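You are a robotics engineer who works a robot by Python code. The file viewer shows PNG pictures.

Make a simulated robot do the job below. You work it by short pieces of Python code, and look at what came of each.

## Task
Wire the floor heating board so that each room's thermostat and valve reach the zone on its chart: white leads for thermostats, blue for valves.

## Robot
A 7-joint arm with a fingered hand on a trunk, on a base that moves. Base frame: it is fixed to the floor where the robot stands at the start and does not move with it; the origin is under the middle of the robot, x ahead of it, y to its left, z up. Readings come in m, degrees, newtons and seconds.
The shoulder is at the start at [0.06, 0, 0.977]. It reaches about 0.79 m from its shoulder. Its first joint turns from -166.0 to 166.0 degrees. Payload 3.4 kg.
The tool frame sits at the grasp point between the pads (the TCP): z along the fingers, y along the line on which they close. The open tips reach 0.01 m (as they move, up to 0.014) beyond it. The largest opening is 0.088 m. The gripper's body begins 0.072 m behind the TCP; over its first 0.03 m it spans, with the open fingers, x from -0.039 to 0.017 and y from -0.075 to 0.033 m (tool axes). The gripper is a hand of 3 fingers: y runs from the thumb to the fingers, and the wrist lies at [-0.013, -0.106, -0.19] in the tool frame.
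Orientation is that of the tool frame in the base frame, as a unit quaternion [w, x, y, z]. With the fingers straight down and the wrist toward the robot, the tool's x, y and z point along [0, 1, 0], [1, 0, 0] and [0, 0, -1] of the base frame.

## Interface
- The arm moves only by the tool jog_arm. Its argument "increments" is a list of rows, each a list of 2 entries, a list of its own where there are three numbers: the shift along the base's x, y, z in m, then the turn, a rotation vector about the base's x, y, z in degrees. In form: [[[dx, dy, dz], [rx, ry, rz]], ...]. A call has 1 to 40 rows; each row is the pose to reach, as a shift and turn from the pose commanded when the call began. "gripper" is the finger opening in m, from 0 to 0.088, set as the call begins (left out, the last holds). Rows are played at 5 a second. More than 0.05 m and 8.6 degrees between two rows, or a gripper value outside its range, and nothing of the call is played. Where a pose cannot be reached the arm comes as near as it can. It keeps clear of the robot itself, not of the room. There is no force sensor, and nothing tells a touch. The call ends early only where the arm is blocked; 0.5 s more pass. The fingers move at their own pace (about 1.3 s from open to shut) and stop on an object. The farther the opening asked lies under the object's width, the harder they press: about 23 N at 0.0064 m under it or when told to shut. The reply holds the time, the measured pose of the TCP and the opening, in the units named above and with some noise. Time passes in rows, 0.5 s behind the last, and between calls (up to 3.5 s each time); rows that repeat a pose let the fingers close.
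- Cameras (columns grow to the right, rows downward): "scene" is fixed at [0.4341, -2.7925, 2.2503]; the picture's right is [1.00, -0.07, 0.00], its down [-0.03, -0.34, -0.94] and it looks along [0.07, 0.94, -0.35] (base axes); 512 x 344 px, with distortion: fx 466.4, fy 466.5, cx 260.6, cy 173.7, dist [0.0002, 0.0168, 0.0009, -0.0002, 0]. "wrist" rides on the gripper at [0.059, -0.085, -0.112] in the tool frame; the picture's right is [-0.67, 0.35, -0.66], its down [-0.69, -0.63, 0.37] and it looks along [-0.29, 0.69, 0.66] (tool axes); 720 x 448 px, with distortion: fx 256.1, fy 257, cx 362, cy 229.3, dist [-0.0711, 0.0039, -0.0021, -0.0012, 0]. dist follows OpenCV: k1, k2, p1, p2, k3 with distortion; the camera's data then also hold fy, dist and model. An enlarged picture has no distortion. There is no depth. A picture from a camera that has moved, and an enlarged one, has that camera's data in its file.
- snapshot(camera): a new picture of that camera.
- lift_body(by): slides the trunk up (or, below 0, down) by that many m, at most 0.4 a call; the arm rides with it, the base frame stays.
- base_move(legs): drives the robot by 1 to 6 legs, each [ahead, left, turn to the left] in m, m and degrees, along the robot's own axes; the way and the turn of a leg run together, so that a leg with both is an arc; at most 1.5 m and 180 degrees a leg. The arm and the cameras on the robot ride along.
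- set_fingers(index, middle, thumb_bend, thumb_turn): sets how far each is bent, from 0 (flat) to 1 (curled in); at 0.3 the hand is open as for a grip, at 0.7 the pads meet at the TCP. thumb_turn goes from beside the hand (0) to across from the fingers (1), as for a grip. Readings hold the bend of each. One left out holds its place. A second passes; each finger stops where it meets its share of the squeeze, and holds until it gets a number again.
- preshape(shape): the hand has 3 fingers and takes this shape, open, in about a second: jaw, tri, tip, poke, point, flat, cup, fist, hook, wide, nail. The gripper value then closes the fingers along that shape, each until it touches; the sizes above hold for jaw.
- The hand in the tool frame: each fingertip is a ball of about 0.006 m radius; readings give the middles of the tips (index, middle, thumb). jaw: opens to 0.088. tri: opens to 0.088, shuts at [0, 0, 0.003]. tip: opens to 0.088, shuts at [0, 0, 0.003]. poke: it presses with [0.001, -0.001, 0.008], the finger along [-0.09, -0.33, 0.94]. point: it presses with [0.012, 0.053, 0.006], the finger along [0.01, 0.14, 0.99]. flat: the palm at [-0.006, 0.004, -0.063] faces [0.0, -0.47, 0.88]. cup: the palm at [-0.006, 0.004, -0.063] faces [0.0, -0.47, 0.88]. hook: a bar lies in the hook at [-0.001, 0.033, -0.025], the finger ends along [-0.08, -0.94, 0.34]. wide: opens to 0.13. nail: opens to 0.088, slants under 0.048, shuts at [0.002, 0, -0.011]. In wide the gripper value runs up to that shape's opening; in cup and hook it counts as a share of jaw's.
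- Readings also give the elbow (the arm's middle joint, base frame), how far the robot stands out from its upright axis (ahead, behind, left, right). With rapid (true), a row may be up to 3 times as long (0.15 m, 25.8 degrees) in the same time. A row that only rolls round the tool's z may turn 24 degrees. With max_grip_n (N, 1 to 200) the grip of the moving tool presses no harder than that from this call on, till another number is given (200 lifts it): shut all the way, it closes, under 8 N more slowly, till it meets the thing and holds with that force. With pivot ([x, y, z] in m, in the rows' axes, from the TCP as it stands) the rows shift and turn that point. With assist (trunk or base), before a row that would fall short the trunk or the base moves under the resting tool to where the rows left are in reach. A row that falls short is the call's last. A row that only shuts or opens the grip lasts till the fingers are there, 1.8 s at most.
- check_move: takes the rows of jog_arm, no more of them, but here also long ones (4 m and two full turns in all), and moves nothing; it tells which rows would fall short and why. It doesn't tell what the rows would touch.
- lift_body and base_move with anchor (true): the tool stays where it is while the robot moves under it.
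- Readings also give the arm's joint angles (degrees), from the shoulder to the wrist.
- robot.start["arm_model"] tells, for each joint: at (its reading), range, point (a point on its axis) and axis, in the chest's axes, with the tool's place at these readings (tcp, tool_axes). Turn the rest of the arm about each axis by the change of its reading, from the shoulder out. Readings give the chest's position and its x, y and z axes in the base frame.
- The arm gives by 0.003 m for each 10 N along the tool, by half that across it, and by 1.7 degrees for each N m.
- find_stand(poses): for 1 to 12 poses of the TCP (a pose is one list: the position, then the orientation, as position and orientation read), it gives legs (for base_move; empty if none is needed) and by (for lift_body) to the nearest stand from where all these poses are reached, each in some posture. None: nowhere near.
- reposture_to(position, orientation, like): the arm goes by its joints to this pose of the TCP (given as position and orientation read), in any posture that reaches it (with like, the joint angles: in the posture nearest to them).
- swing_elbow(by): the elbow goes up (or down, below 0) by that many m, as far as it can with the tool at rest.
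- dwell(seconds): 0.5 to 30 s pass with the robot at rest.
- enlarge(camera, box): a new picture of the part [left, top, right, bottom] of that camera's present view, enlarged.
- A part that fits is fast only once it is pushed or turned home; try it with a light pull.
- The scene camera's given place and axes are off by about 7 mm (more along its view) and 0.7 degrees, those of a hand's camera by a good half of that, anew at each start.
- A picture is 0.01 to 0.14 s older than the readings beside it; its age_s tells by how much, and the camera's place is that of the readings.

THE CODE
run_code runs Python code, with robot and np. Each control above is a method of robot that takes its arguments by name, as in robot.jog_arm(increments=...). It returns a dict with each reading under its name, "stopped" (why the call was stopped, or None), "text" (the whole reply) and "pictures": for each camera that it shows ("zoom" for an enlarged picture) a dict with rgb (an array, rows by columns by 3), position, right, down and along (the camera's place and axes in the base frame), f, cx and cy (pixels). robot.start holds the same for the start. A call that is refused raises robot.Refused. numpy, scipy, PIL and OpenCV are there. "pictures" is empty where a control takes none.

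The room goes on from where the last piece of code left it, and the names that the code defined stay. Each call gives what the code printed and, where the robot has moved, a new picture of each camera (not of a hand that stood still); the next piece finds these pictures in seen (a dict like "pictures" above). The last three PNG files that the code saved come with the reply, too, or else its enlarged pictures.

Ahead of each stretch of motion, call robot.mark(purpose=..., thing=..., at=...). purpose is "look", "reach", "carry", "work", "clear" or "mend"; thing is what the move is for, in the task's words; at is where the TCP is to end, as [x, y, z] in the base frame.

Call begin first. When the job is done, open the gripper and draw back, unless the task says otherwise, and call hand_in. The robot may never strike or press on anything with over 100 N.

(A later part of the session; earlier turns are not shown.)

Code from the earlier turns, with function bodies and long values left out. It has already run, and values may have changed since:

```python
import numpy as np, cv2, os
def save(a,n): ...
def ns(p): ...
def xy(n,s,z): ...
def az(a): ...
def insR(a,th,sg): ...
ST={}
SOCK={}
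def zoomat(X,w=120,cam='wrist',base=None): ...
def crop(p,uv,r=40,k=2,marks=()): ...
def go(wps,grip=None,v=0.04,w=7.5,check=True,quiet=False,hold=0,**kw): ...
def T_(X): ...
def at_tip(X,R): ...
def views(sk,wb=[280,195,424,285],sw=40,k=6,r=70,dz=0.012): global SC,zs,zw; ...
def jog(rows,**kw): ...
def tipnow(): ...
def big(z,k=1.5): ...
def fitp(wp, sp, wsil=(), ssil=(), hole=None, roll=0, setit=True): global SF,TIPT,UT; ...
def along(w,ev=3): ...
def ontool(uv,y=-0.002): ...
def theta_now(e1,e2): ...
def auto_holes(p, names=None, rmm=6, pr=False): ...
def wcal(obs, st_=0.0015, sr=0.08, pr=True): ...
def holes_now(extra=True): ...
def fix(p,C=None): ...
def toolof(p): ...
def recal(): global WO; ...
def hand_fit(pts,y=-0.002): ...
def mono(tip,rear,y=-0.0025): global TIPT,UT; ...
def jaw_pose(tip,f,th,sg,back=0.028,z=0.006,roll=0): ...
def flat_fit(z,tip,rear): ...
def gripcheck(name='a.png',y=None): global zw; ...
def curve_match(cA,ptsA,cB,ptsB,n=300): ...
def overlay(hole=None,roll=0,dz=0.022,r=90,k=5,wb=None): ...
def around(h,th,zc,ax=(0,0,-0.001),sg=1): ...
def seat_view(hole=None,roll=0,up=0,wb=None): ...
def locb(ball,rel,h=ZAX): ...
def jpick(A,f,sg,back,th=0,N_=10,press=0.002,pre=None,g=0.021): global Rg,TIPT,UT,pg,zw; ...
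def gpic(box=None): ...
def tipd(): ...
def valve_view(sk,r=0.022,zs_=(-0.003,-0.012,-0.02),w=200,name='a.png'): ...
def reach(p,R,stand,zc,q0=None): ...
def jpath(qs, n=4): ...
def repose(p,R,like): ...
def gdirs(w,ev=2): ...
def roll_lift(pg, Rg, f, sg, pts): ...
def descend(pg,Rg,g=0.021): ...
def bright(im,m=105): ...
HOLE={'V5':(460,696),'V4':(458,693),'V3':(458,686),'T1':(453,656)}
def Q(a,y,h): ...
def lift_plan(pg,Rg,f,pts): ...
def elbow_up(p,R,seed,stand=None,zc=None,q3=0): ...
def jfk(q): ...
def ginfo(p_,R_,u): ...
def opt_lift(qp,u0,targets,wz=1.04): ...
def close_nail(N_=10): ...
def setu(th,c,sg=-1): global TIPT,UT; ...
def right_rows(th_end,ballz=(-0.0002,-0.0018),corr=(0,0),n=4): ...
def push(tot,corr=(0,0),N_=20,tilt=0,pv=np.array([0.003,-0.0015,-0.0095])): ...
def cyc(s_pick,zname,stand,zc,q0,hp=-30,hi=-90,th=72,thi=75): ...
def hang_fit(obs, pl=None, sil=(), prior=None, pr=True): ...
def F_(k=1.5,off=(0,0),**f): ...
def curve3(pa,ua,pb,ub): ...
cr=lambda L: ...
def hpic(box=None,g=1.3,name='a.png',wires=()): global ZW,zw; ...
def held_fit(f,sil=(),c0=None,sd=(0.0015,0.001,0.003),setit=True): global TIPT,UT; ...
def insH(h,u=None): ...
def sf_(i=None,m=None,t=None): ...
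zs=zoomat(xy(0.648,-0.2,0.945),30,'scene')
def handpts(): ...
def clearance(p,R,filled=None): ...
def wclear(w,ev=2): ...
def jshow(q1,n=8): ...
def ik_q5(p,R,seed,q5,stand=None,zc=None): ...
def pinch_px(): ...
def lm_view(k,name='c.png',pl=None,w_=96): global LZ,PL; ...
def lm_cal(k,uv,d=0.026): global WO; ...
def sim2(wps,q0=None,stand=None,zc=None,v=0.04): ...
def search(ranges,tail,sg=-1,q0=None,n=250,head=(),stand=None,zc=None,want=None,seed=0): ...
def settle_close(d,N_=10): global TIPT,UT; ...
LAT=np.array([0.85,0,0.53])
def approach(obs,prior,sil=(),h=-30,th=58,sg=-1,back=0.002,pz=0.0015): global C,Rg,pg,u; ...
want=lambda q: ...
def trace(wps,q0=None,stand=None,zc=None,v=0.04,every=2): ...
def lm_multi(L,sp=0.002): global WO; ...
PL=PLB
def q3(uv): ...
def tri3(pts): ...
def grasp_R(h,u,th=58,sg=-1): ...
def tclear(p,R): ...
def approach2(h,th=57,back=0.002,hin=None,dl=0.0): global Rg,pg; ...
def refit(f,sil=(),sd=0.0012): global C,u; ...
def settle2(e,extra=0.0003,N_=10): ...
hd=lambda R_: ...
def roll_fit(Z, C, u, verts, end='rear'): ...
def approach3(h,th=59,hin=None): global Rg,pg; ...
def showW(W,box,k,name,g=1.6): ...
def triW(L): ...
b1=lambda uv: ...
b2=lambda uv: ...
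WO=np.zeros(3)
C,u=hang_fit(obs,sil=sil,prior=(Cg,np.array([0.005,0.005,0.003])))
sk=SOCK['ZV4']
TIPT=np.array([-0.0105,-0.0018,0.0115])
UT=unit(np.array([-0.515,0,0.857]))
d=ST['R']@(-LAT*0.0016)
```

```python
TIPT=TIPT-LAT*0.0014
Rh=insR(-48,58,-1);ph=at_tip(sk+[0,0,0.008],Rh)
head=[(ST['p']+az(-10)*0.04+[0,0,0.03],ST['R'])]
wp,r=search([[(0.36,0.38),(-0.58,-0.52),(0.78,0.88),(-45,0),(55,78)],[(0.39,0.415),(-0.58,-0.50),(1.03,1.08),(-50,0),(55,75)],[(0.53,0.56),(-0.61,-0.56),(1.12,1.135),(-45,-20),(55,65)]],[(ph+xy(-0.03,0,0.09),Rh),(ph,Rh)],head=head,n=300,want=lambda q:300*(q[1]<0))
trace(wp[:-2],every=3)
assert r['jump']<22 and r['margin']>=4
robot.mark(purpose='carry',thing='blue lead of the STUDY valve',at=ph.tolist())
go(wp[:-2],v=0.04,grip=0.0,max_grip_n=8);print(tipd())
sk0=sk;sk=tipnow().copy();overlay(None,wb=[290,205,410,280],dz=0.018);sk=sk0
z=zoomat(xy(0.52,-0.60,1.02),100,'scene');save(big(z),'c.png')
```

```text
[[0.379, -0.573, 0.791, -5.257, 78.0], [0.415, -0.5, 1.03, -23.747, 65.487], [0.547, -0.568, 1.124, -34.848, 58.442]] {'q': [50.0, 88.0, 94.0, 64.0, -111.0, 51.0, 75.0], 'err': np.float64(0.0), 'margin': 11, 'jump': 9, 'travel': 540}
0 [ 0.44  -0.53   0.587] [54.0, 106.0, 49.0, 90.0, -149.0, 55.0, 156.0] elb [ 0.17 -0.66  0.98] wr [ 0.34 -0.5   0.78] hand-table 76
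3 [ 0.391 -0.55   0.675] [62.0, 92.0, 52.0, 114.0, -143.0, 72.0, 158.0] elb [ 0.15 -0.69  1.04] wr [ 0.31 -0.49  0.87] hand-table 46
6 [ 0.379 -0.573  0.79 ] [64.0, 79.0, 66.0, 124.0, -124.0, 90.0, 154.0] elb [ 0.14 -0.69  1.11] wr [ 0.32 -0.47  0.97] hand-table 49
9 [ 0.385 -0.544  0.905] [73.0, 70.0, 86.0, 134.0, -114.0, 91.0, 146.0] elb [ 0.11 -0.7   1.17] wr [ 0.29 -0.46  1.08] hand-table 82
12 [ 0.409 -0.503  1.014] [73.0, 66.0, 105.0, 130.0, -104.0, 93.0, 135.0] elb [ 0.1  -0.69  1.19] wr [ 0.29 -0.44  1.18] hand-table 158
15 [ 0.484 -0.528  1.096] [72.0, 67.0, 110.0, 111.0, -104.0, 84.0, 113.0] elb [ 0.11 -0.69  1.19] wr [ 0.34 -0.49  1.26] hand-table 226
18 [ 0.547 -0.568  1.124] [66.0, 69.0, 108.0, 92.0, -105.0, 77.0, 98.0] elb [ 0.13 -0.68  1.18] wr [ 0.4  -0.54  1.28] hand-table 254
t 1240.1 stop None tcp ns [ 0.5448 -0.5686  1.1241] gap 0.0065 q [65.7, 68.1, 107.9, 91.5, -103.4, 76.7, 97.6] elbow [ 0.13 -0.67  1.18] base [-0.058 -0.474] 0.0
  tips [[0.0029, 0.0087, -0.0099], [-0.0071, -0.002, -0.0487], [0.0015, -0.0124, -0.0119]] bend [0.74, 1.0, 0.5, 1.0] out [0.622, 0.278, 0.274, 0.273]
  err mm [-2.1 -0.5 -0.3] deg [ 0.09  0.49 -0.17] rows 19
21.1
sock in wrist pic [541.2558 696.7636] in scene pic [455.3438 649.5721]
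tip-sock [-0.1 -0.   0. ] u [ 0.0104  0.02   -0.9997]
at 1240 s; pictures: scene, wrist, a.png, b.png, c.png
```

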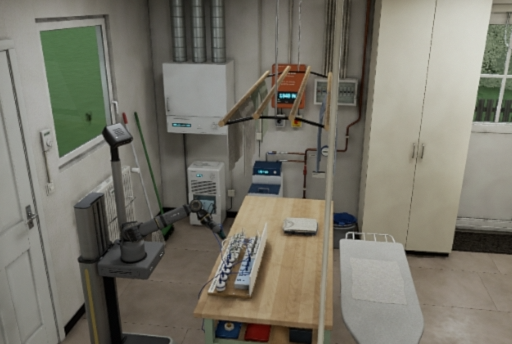

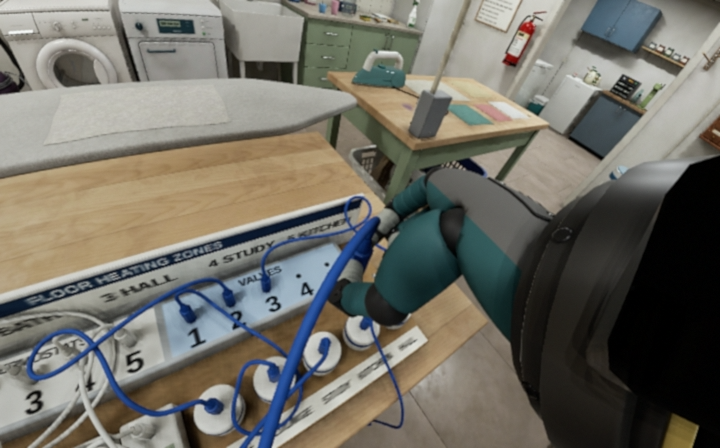

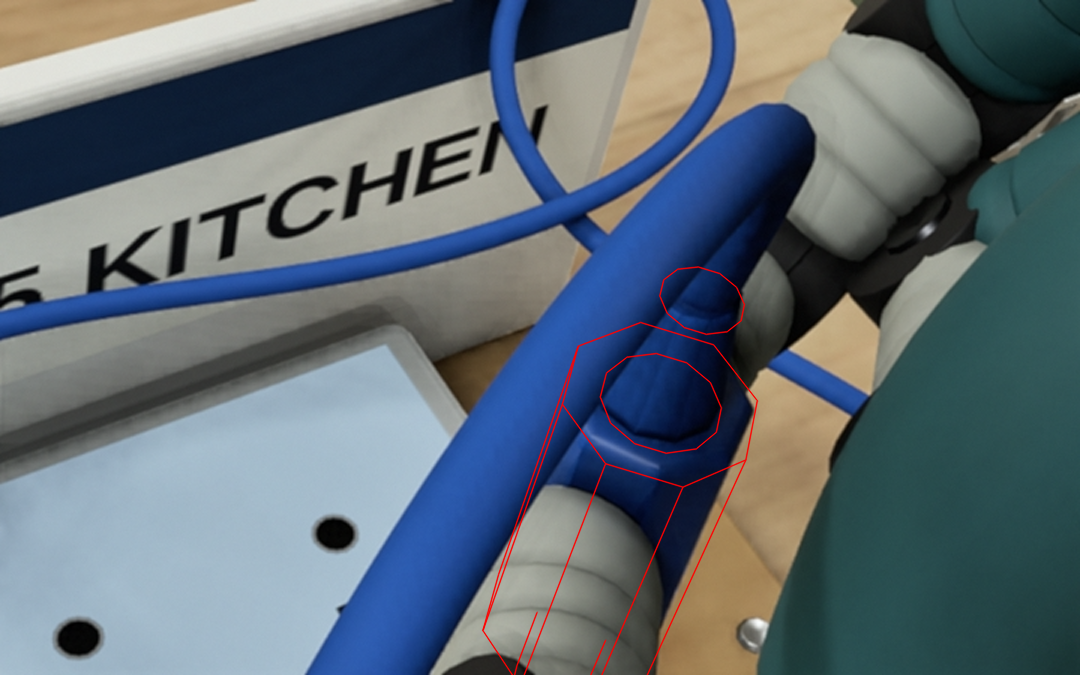

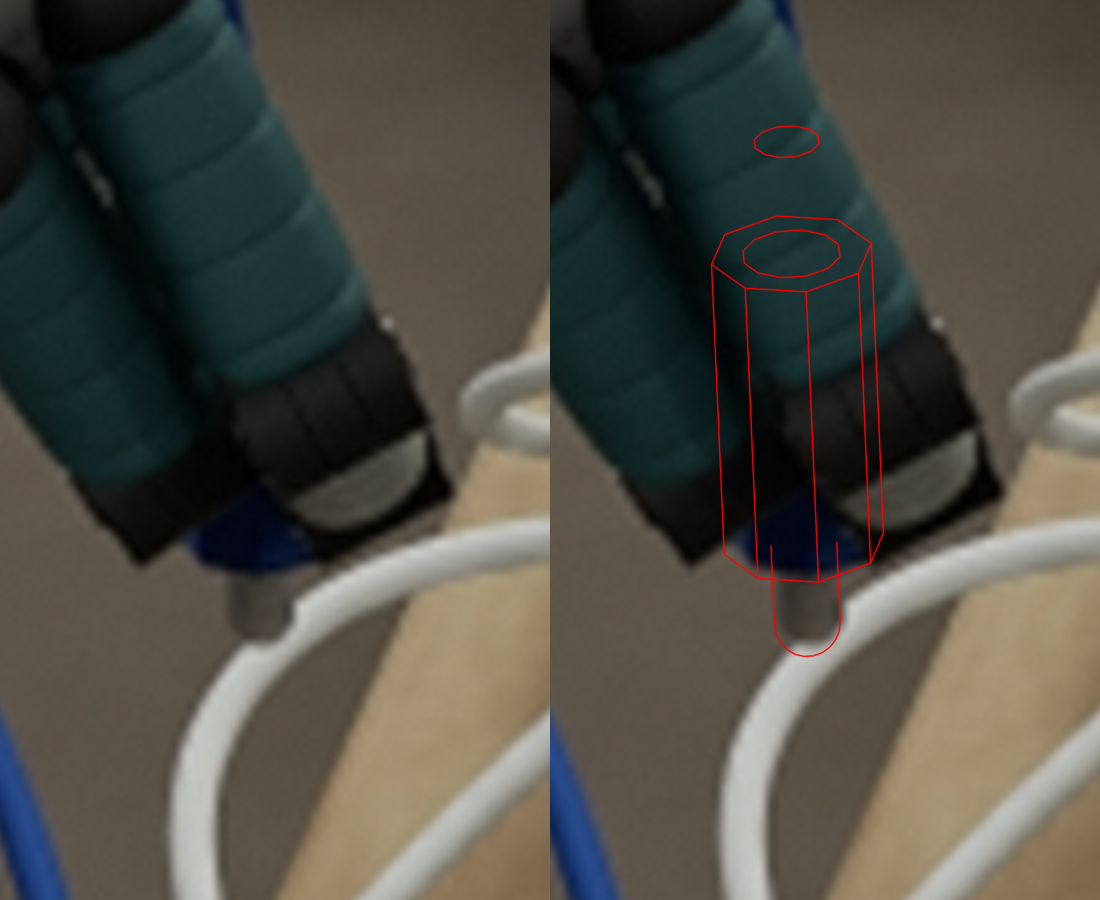

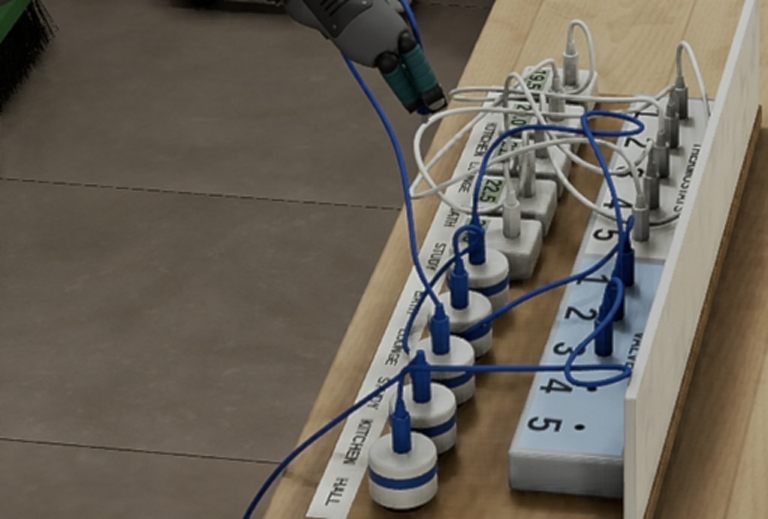

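```python
sk=tipnow().copy()
T,u=fitp(dict(rel=(704,292),rear=(661,390)),dict(ball=(461,610),front=(457,533)))
sk=SOCK['ZV4']
for h in(-18,-24,-30,-36,-42,-46,-50):
    Rh=insH(h);print(h,clearance(at_tip(sk-[0,0,0.0098],Rh),Rh))
```

```text
res [-0.  -0.5 -0.4  0.6  0.5  0.1  0.1 -0.2  0.1]
u ns [ 0.0137  0.0336 -0.9993] u tool [-0.4911 -0.0153  0.871 ] th 60.6 tip tool [-11.4  -2.5  11.4] tip-sock [0.3 0.6 0.8] sd [0.39 1.31 0.67]
-18 {'ring': ('V3', 15), 'drum': ('V2', 62), 'cam': ('chart', 84), 'body': ('V3', 24), 'fing': ('ZV3', 5), 'brk': ('V3', 89)}
-24 {'ring': ('V3', 13), 'drum': ('V2', 65), 'cam': ('ZV2', 88), 'body': ('V3', 19), 'fing': ('ZV3', 9), 'brk': ('V3', 86)}
-30 {'ring': ('V3', 14), 'drum': ('V3', 66), 'cam': ('V2', 83), 'body': ('V3', 12), 'fing': ('floor', 13), 'brk': ('V3', 84)}
-36 {'ring': ('V3', 16), 'drum': ('V3', 65), 'cam': ('V2', 80), 'body': ('V3', 6), 'fing': ('floor', 13), 'brk': ('V3', 82)}
-42 {'ring': ('V3', 19), 'drum': ('V3', 65), 'cam': ('V2', 76), 'body': ('V3', 7), 'fing': ('floor', 13), 'brk': ('V3', 81)}
-46 {'ring': ('V4', 19), 'drum': ('V3', 67), 'cam': ('V2', 75), 'body': ('V3', 12), 'fing': ('chart', 12), 'brk': ('V3', 81)}
-50 {'ring': ('V4', 18), 'drum': ('V4', 68), 'cam': ('V2', 74), 'body': ('V3', 18), 'fing': ('chart', 9), 'brk': ('V3', 81)}
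at 1240 s; pictures: a.png, b.png
```

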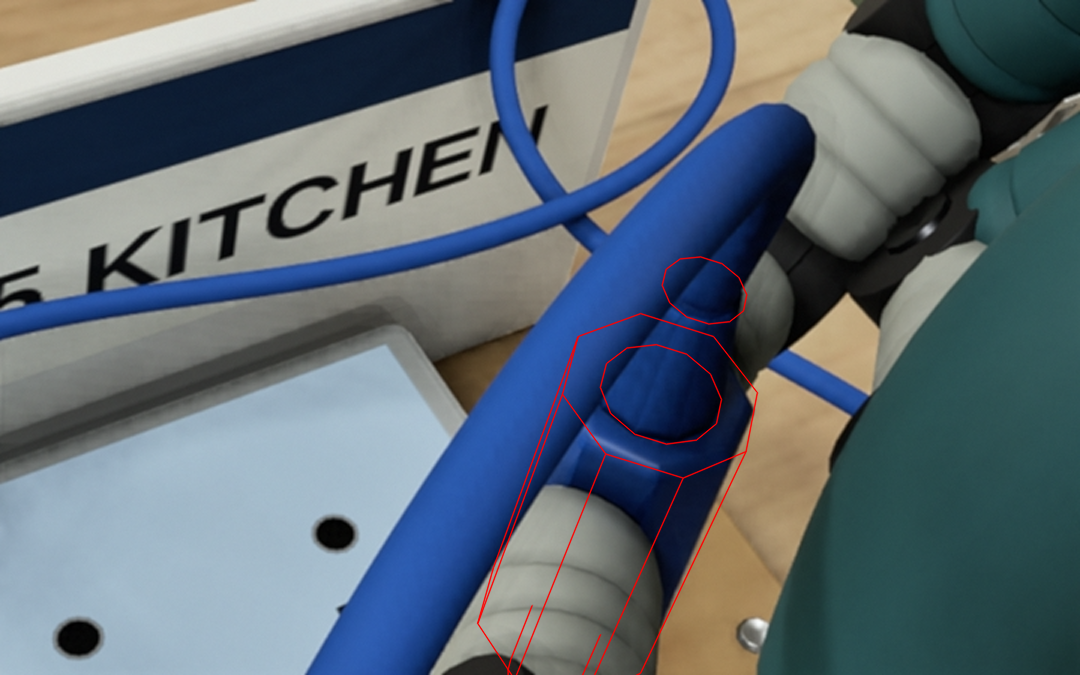

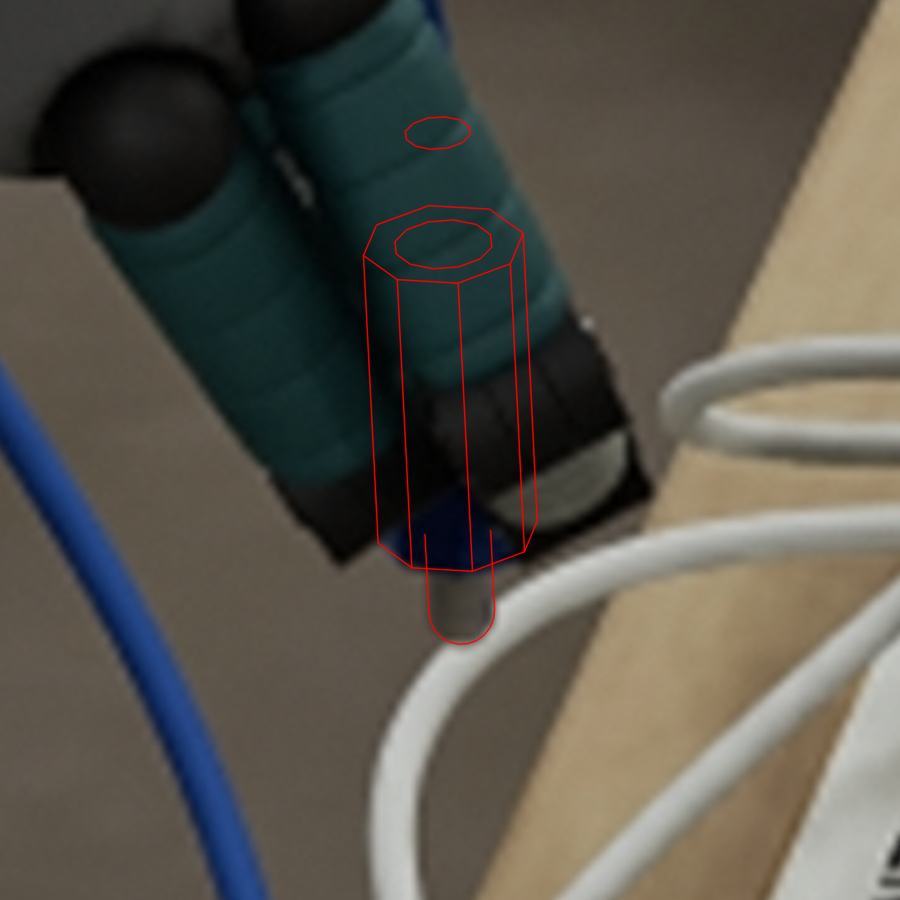

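```python
Rh=insH(-27);ph=at_tip(sk+[0,0,0.007],Rh)
w=[(ph+xy(-0.035,0,0.085),Rh),(ph+xy(-0.014,0,0.028),Rh),(ph,Rh)];s_=sim2(w);print(s_);wclear(w,1)
assert s_['jump']<20
go(w,v=0.03);print(tipd())
overlay(None,wb=[290,205,410,280]);lm_view('ZV3');LZ4=LZ
```

```text
{'q': [43.0, 82.0, 85.0, 64.0, -121.0, 62.0, 104.0], 'err': np.float64(0.0), 'margin': 36, 'jump': 5, 'travel': 125}
0 tip [-105.   20.  172.] {'ring': ('V3', 211), 'drum': ('V3', 273), 'cam': ('V2', 260), 'body': ('V4', 183), 'fing': ('V4', 150), 'brk': ('V3', 259)}
1 tip [-88.  14. 158.] {'ring': ('V3', 191), 'drum': ('V3', 252), 'cam': ('V2', 242), 'body': ('V4', 167), 'fing': ('V4', 136), 'brk': ('V3', 241)}
2 tip [-63.   6. 133.] {'ring': ('V3', 159), 'drum': ('V3', 220), 'cam': ('V2', 214), 'body': ('V4', 142), 'fing': ('V3', 114), 'brk': ('V3', 214)}
3 tip [-42.   1. 105.] {'ring': ('V3', 126), 'drum': ('V3', 187), 'cam': ('V2', 185), 'body': ('V4', 115), 'fing': ('V3', 93), 'brk': ('V3', 185)}
4 tip [-27.  -0.  73.] {'ring': ('V3', 92), 'drum': ('V3', 152), 'cam': ('V2', 155), 'body': ('V3', 81), 'fing': ('chart', 68), 'brk': ('V3', 154)}
5 tip [-16.  -0.  39.] {'ring': ('V3', 58), 'drum': ('V2', 117), 'cam': ('V2', 125), 'body': ('V3', 48), 'fing': ('ZV3', 42), 'brk': ('V3', 123)}
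6 tip [-6. -0. 17.] {'ring': ('V3', 37), 'drum': ('V3', 94), 'cam': ('V2', 109), 'body': ('V3', 30), 'fing': ('ZV3', 21), 'brk': ('V3', 106)}
7 tip [-0. -0.  7.] {'ring': ('V3', 28), 'drum': ('V3', 83), 'cam': ('V2', 101), 'body': ('V3', 25), 'fing': ('ZV3', 12), 'brk': ('V3', 99)}
7 tip [-0. -0.  7.] {'ring': ('V3', 28), 'drum': ('V3', 83), 'cam': ('V2', 101), 'body': ('V3', 25), 'fing': ('ZV3', 12), 'brk': ('V3', 99)}
t 1242.7 stop None tcp ns [ 0.659  -0.5931  0.9511] gap 0.0061 q [43.2, 82.2, 85.2, 64.9, -121.2, 62.4, 104.8] elbow [ 0.21 -0.62  1.11] base [-0.058 -0.474] 0.0
  tips [[0.0029, 0.0087, -0.0099], [-0.0071, -0.002, -0.0487], [0.0017, -0.0121, -0.0121]] bend [0.74, 1.0, 0.5, 1.0] out [0.731, 0.278, 0.274, 0.271]
  err mm [-0.8 -0.5 -1.6] deg [-0.18 -0.2  -0.07] rows 10
20.8
sock in wrist pic [508.246  724.7075] in scene pic [452.8807 685.543 ]
tip-sock [-0.8 -0.5  5.3] u [ 0.004  -0.0023 -1.    ]
mm per px 0.0587656755848965
at 1243 s; pictures: scene, wrist, a.png, b.png, c.png
```

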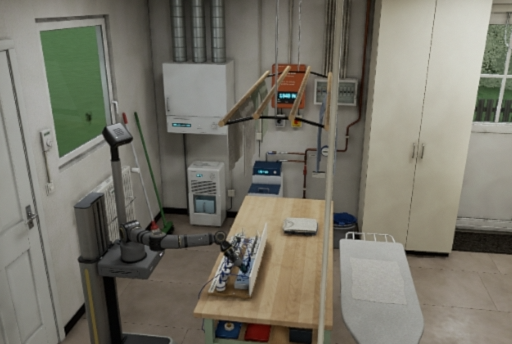

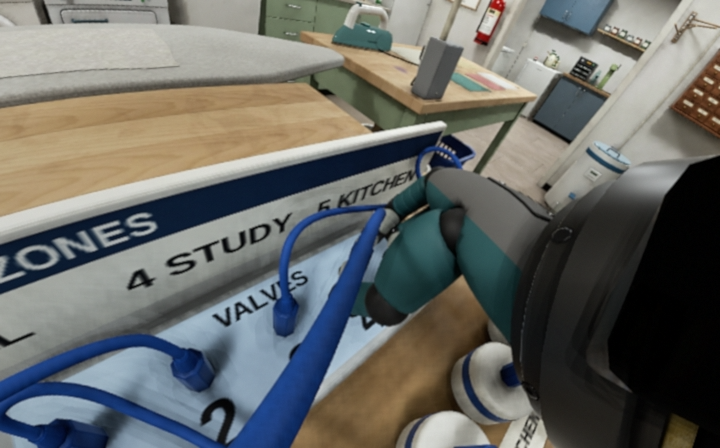

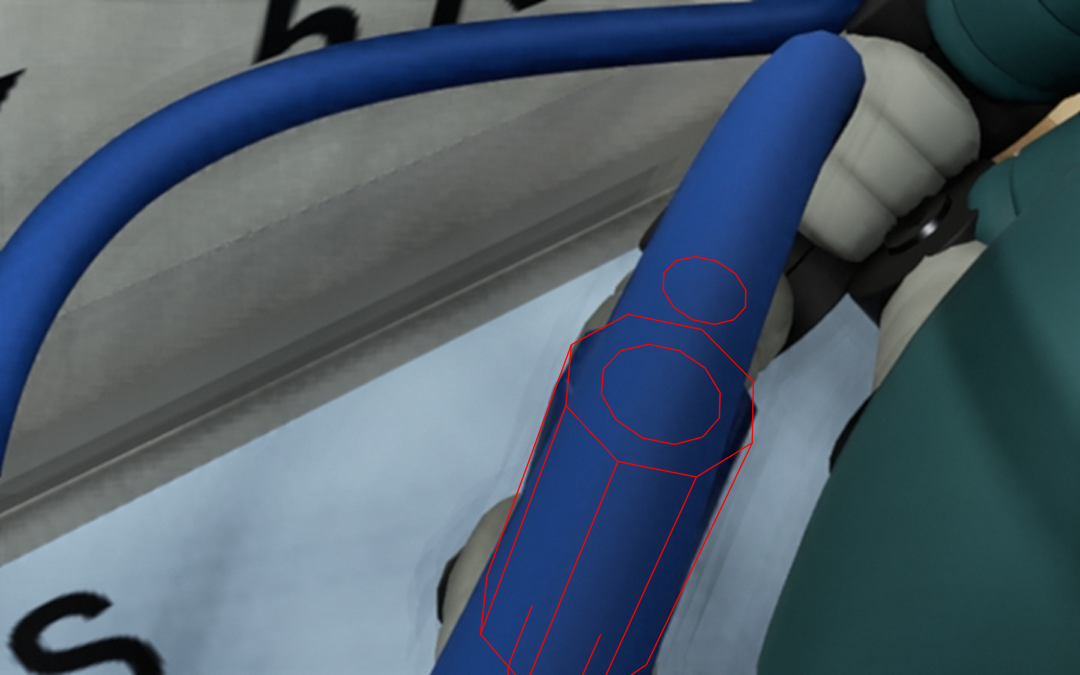

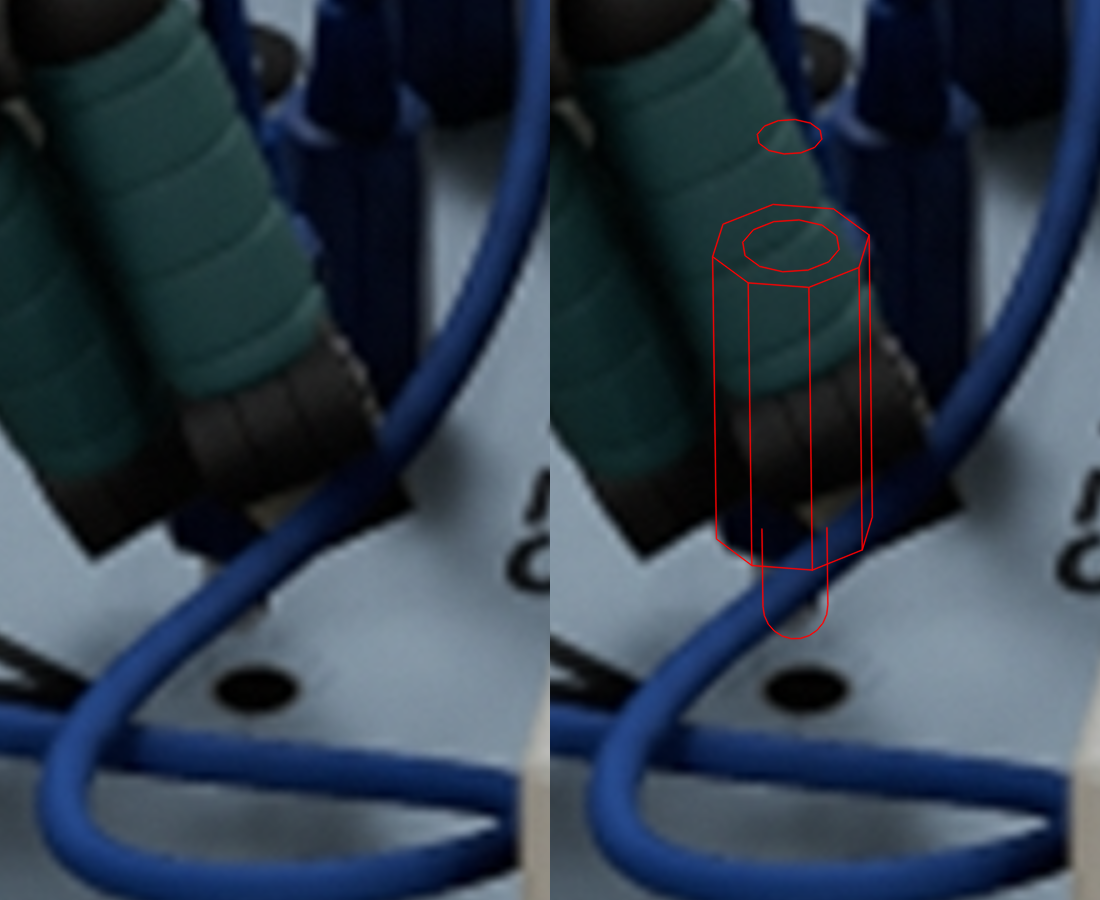

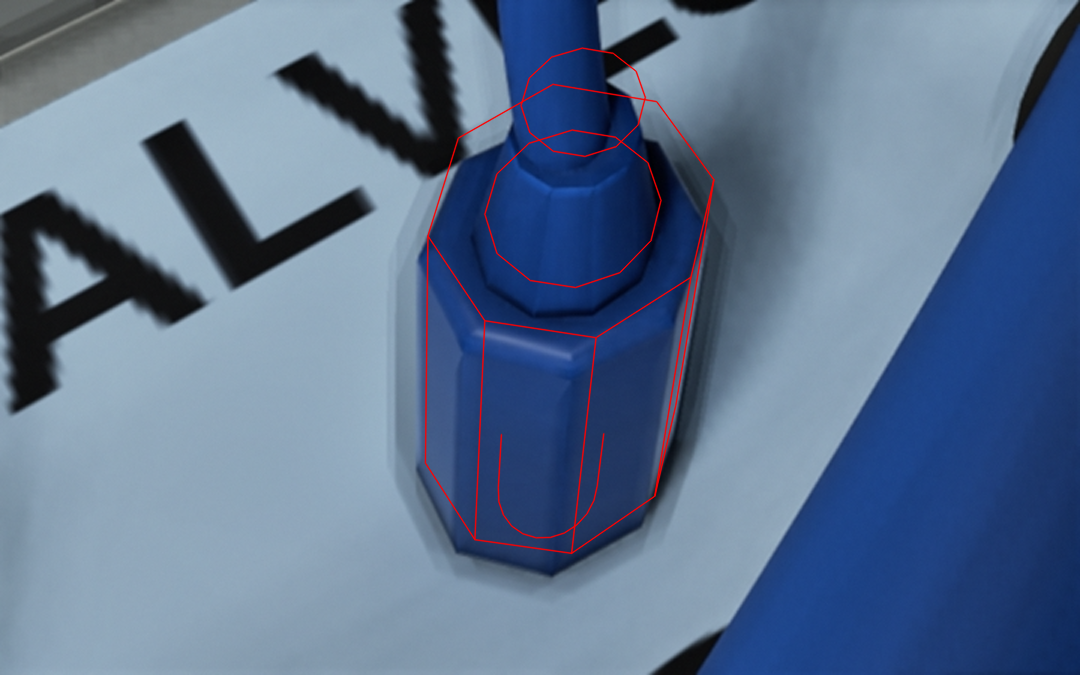

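```python
HOLE['ZV4']=(456,690)
lm_multi([(LZ4,'ZV3',(562,237),0.026)])
print((ns(ST['p']+WO+ST['R']@TIPT-sk)*1e3).round(1))
T,u=fitp(dict(rel=(708,297),rear=(664,395)),dict(ball=(437,600)),hole=HOLE['ZV4'])
im=crop(zs,*SC).astype(float);save(cv2.resize(np.clip(im[480:740,340:560]*1.8,0,255).astype(np.uint8),None,fx=3,fy=3,interpolation=cv2.INTER_CUBIC),'a.png')
```

```text
ZV3 [ 0.76 -1.01  0.58]
WO += [ 0.74 -0.99  0.57]
[-0.  -1.5  5.9]
res [-0.  -0.7 -0.8  0.9  1.  -0.2  0.4]
u ns [-0.0147  0.0138 -0.9998] u tool [-0.4989 -0.0381  0.8658] th 60.0 tip tool [-11.9  -3.9  10.8] tip-sock [-1.3 -0.6  6.2] sd [0.36 1.44 0.97]
at 1243 s; pictures: b.png, a.png
```

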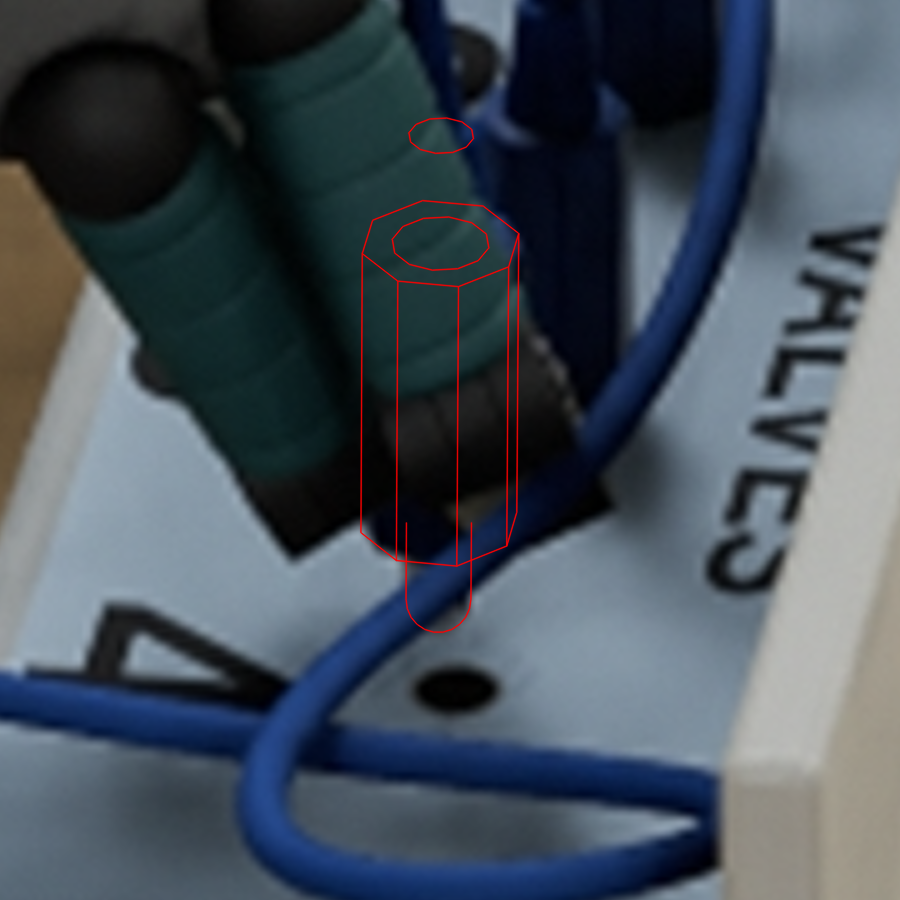

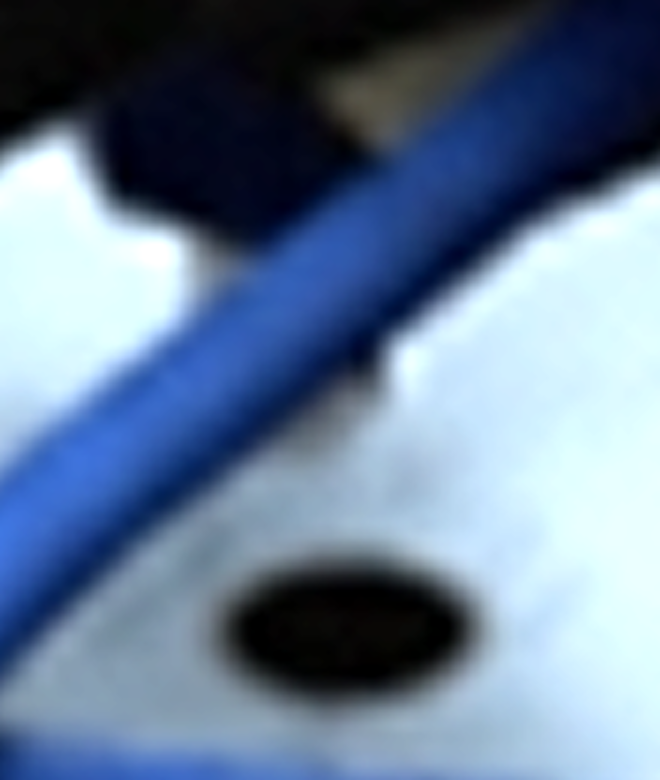

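```python
robot.mark(purpose='work',thing='blue lead of the STUDY valve into zone 4',at=(at_tip(sk-[0,0,0.0098],ST['R'])).tolist())
c=xy(1.45,1.2,0)*1e-3;p0=ST['p'].copy()
jog([c+[0,0,-0.002],c+[0,0,-0.0045],c+[0,0,-0.0067],c+[0,0,-0.0088],c+[0,0,-0.0106]])
print((ns(ST['p']-p0)*1e3).round(1),tipd())
overlay(HOLE['ZV4'],wb=[290,205,410,280])
```

```text
t 1244.0 stop None tcp ns [ 0.6642 -0.5928  0.9433] gap 0.0064 q [42.2, 82.9, 84.3, 63.8, -121.8, 61.4, 105.4] elbow [ 0.22 -0.62  1.11] base [-0.058 -0.474] 0.0
  tips [[0.0029, 0.0087, -0.0099], [-0.0071, -0.002, -0.0487], [0.0032, -0.0126, -0.0121]] bend [0.74, 1.0, 0.5, 1.0] out [0.734, 0.278, 0.274, 0.271]
[ 4.5  1.3 -8.3] 21.3
sock in wrist pic [580.6667 720.646 ] in scene pic [452.8807 685.543 ]
tip-sock [ 3.2  0.8 -2.2] u [-0.0129  0.0139 -0.9998]
at 1244 s; pictures: scene, wrist, a.png, b.png
```

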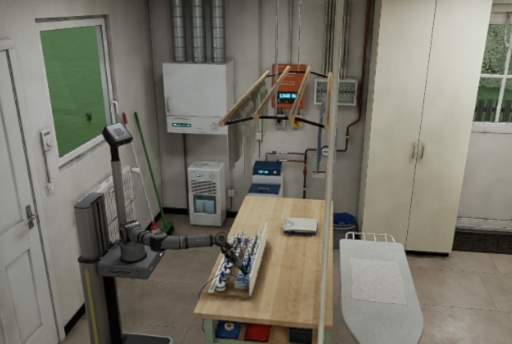

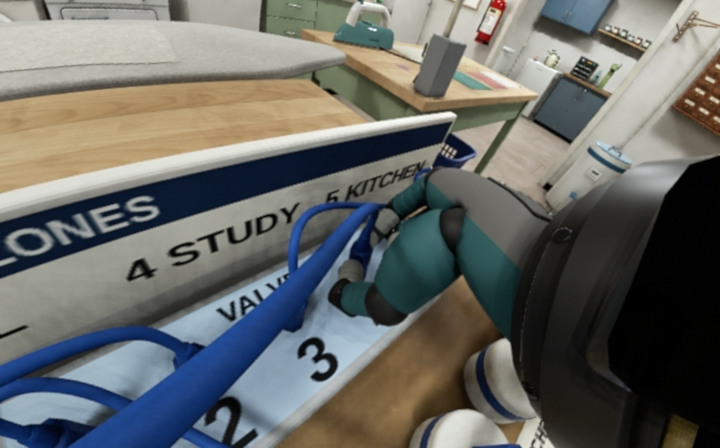

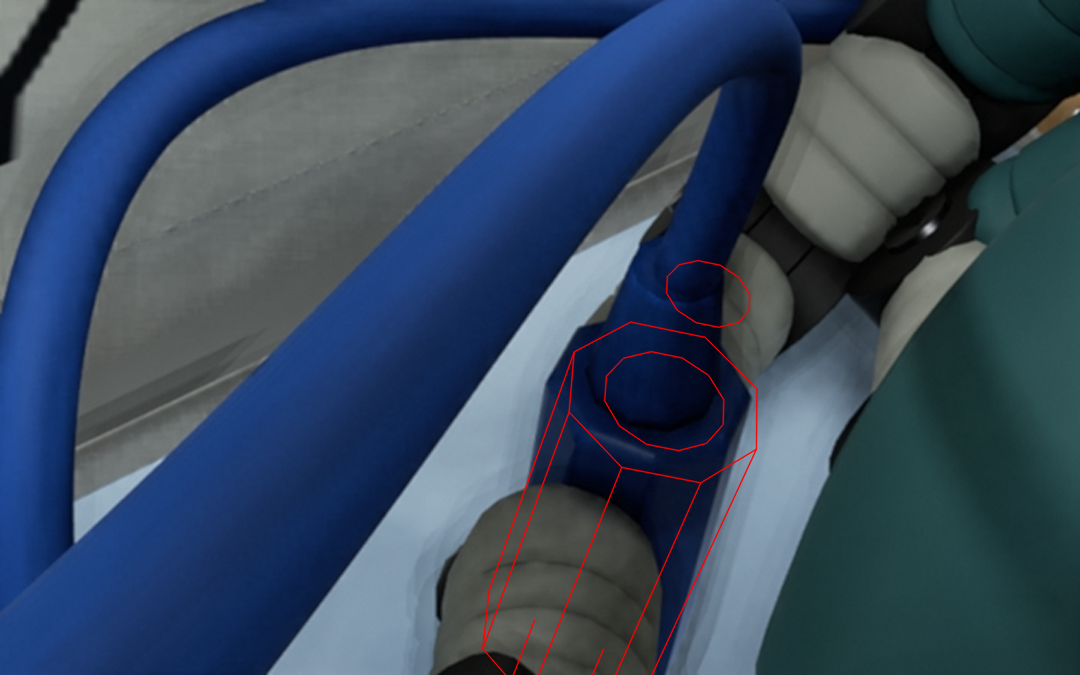

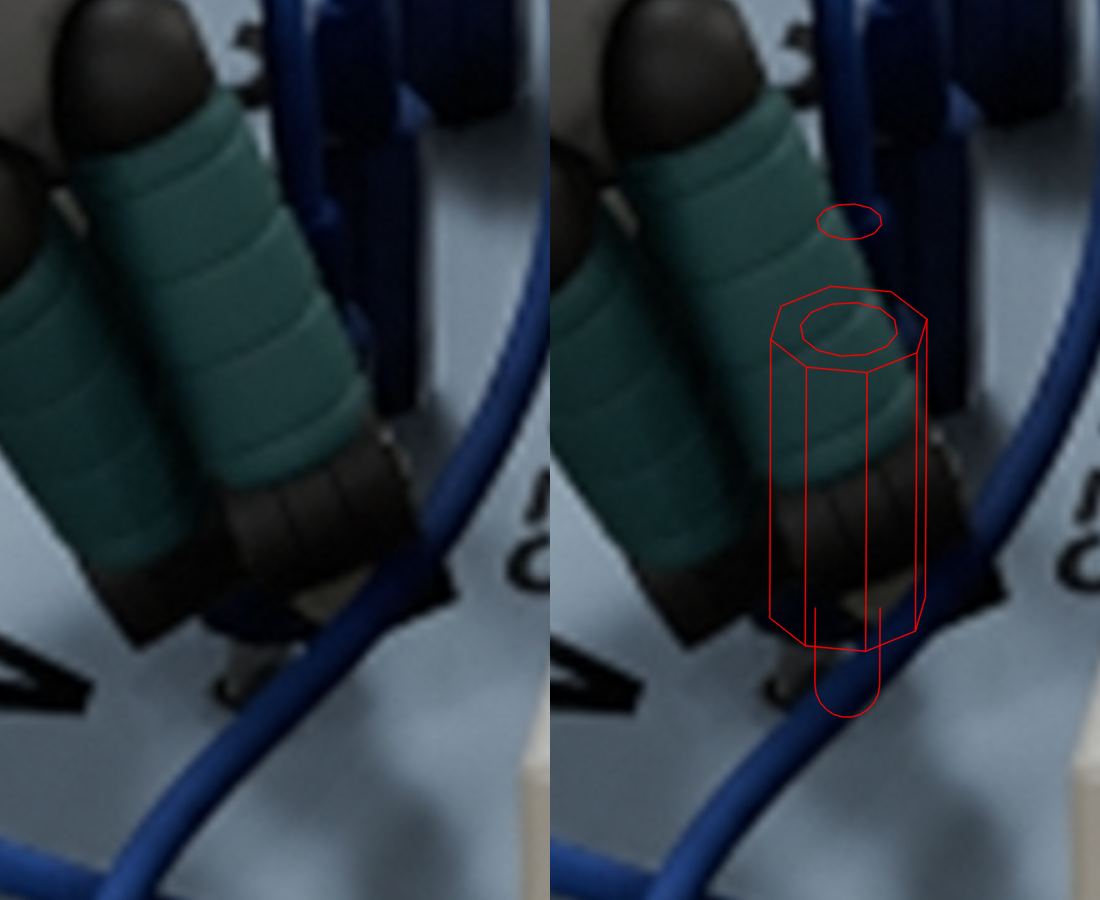

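```python
T,u=fitp(dict(rel=(680,274),rear=(654,380)),dict(ball=(457,682),front=(470,603),rel=(508,215)),hole=HOLE['ZV4'])
```

```text
res [ 0.   0.8 -0.   2.   2.  -0.6  1.  -0.6 -0.4 -2.5  3. ]
u ns [-0.1036 -0.066  -0.9924] u tool [-0.5973 -0.0079  0.802 ] th 53.3 tip tool [-14.3  -3.4   7.9] tip-sock [ 0.2 -1.3 -0.8] sd [0.2  0.78 0.31]
at 1244 s; pictures: a.png, b.png
```

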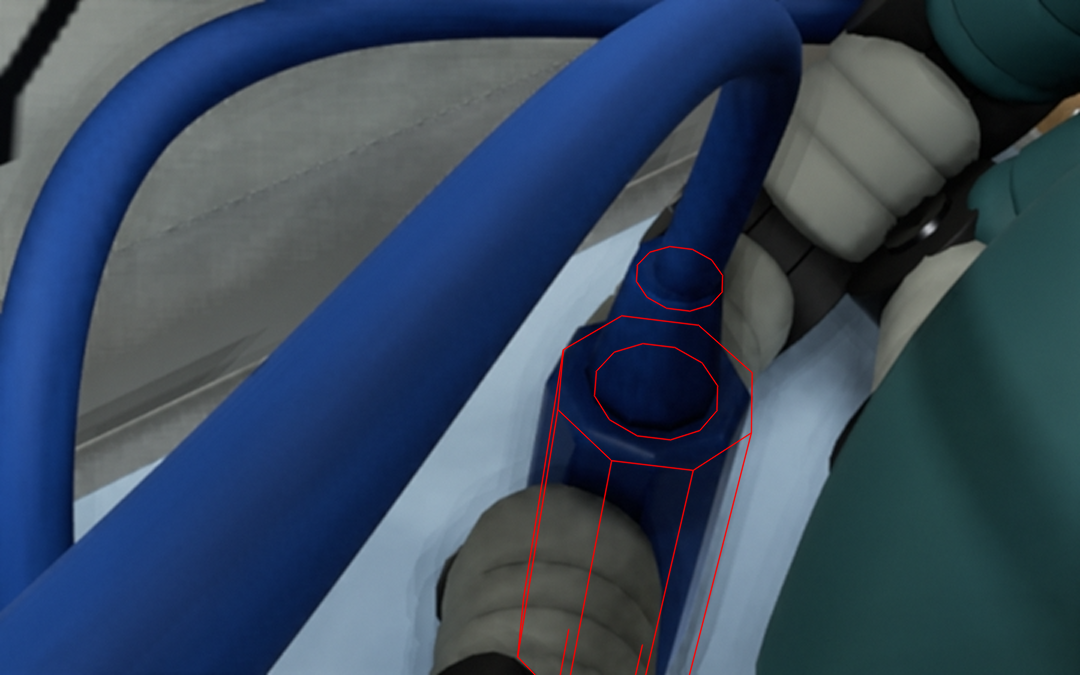

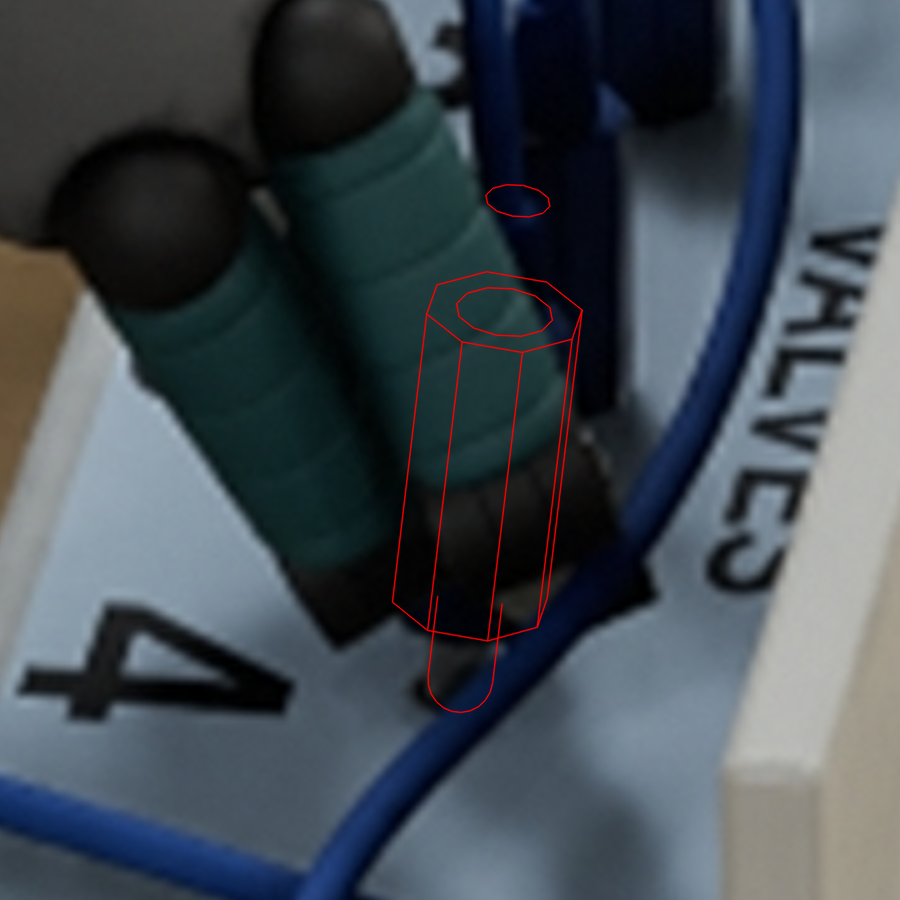

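```python
c=xy(-2.2,-0.8,0)*1e-3;p0=ST['p'].copy()
jog([c*0.6+[0,0,-0.0005],c+[0,0,-0.0015],c+[0,0,-0.0028]],gripper=0.0,max_grip_n=12)
print((ns(ST['p']-p0)*1e3).round(1),tipd())
seat_view(HOLE['ZV4'],up=0.0058,wb=[290,205,410,280])
```

```text
t 1245.3 stop None tcp ns [ 0.6612 -0.5923  0.941 ] gap 0.0061 q [42.8, 83.7, 85.3, 64.8, -123.0, 62.1, 105.5] elbow [ 0.21 -0.62  1.1 ] base [-0.058 -0.474] 0.0
  tips [[0.0041, 0.0071, -0.0103], [-0.0071, -0.002, -0.0487], [0.0026, -0.0118, -0.0115]] bend [0.75, 1.0, 0.5, 1.0] out [0.736, 0.278, 0.274, 0.271]
[-3.1  0.5 -2.3] 18.9
sock in wrist pic [565.4868 669.3808] in scene pic [452.8807 685.543 ]
at 1245 s; pictures: scene, wrist, a.png, b.png
```

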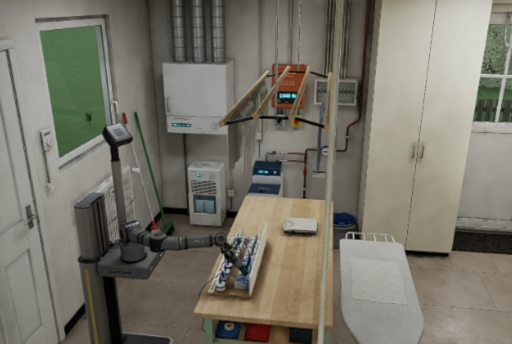

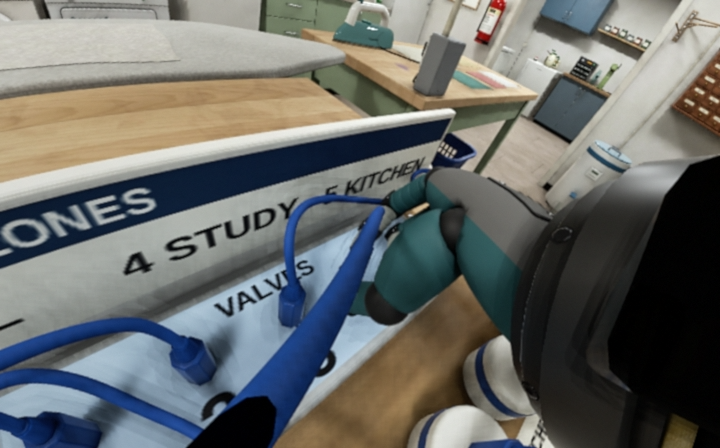

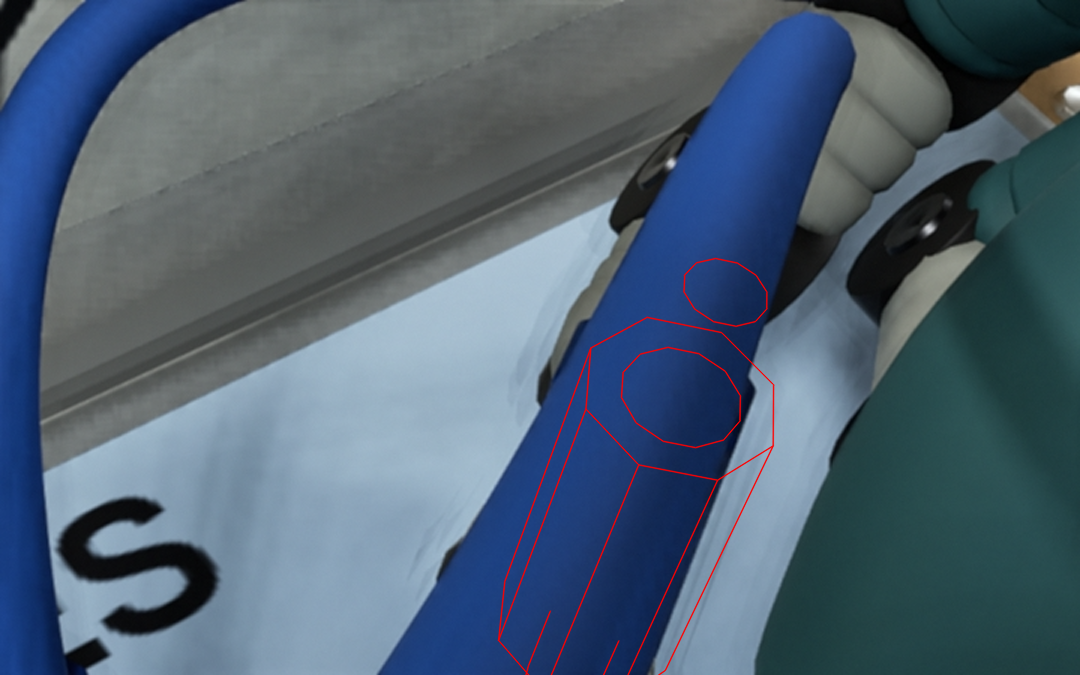

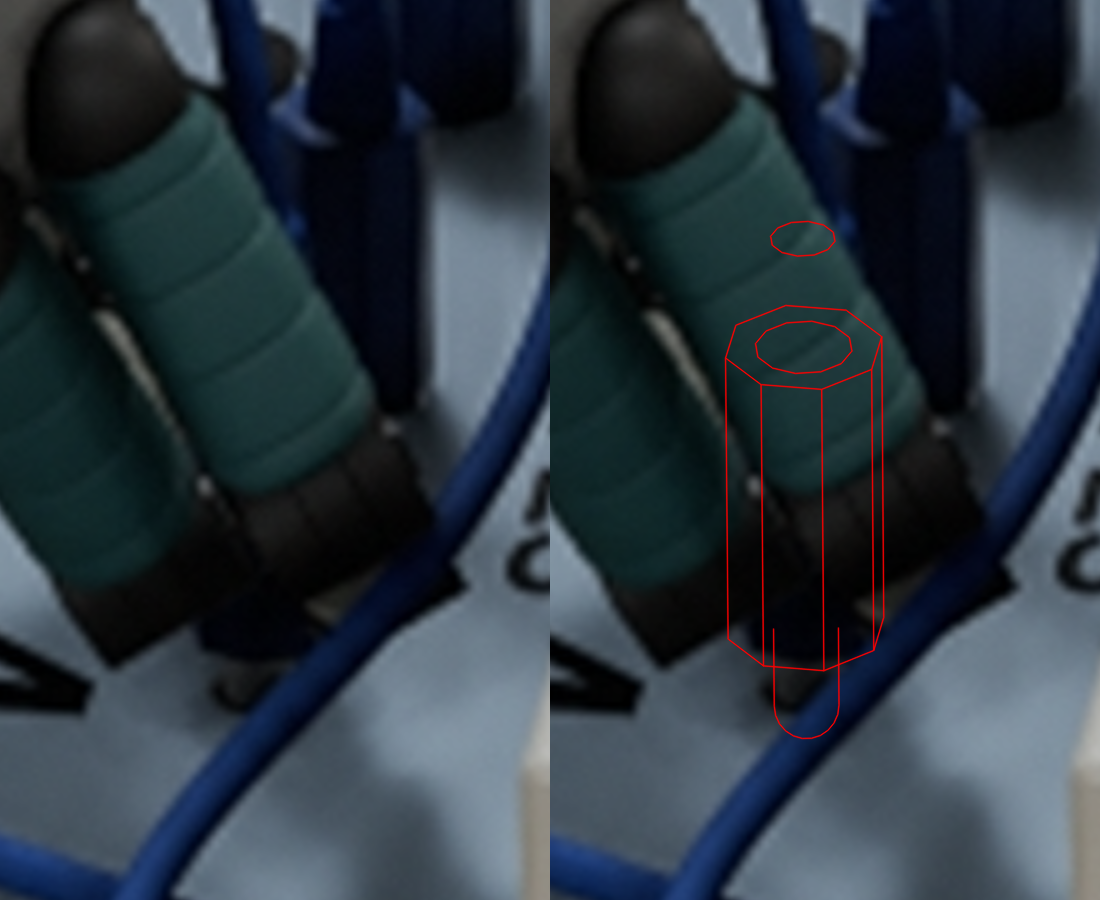

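```python
push(0.007,(-0.9,-0.4),12);print(tipd())
seat_view(HOLE['ZV4'],up=0.003,wb=[290,205,410,280])
```

```text
t 1246.6 stop None tcp ns [ 0.6601 -0.5936  0.9372] gap 0.007 q [43.3, 83.9, 84.9, 65.4, -123.4, 61.7, 106.2] elbow [ 0.22 -0.62  1.1 ] base [-0.058 -0.474] 0.0
  tips [[0.0034, 0.0069, -0.0109], [-0.0071, -0.002, -0.0487], [0.0026, -0.0118, -0.0115]] bend [0.75, 1.0, 0.5, 1.0] out [0.734, 0.278, 0.274, 0.271]
moved [-1.1 -1.3 -3.8]
18.700000000000003
sock in wrist pic [554.3731 638.4196] in scene pic [452.8807 685.543 ]
at 1247 s; pictures: scene, wrist, a.png, b.png
```

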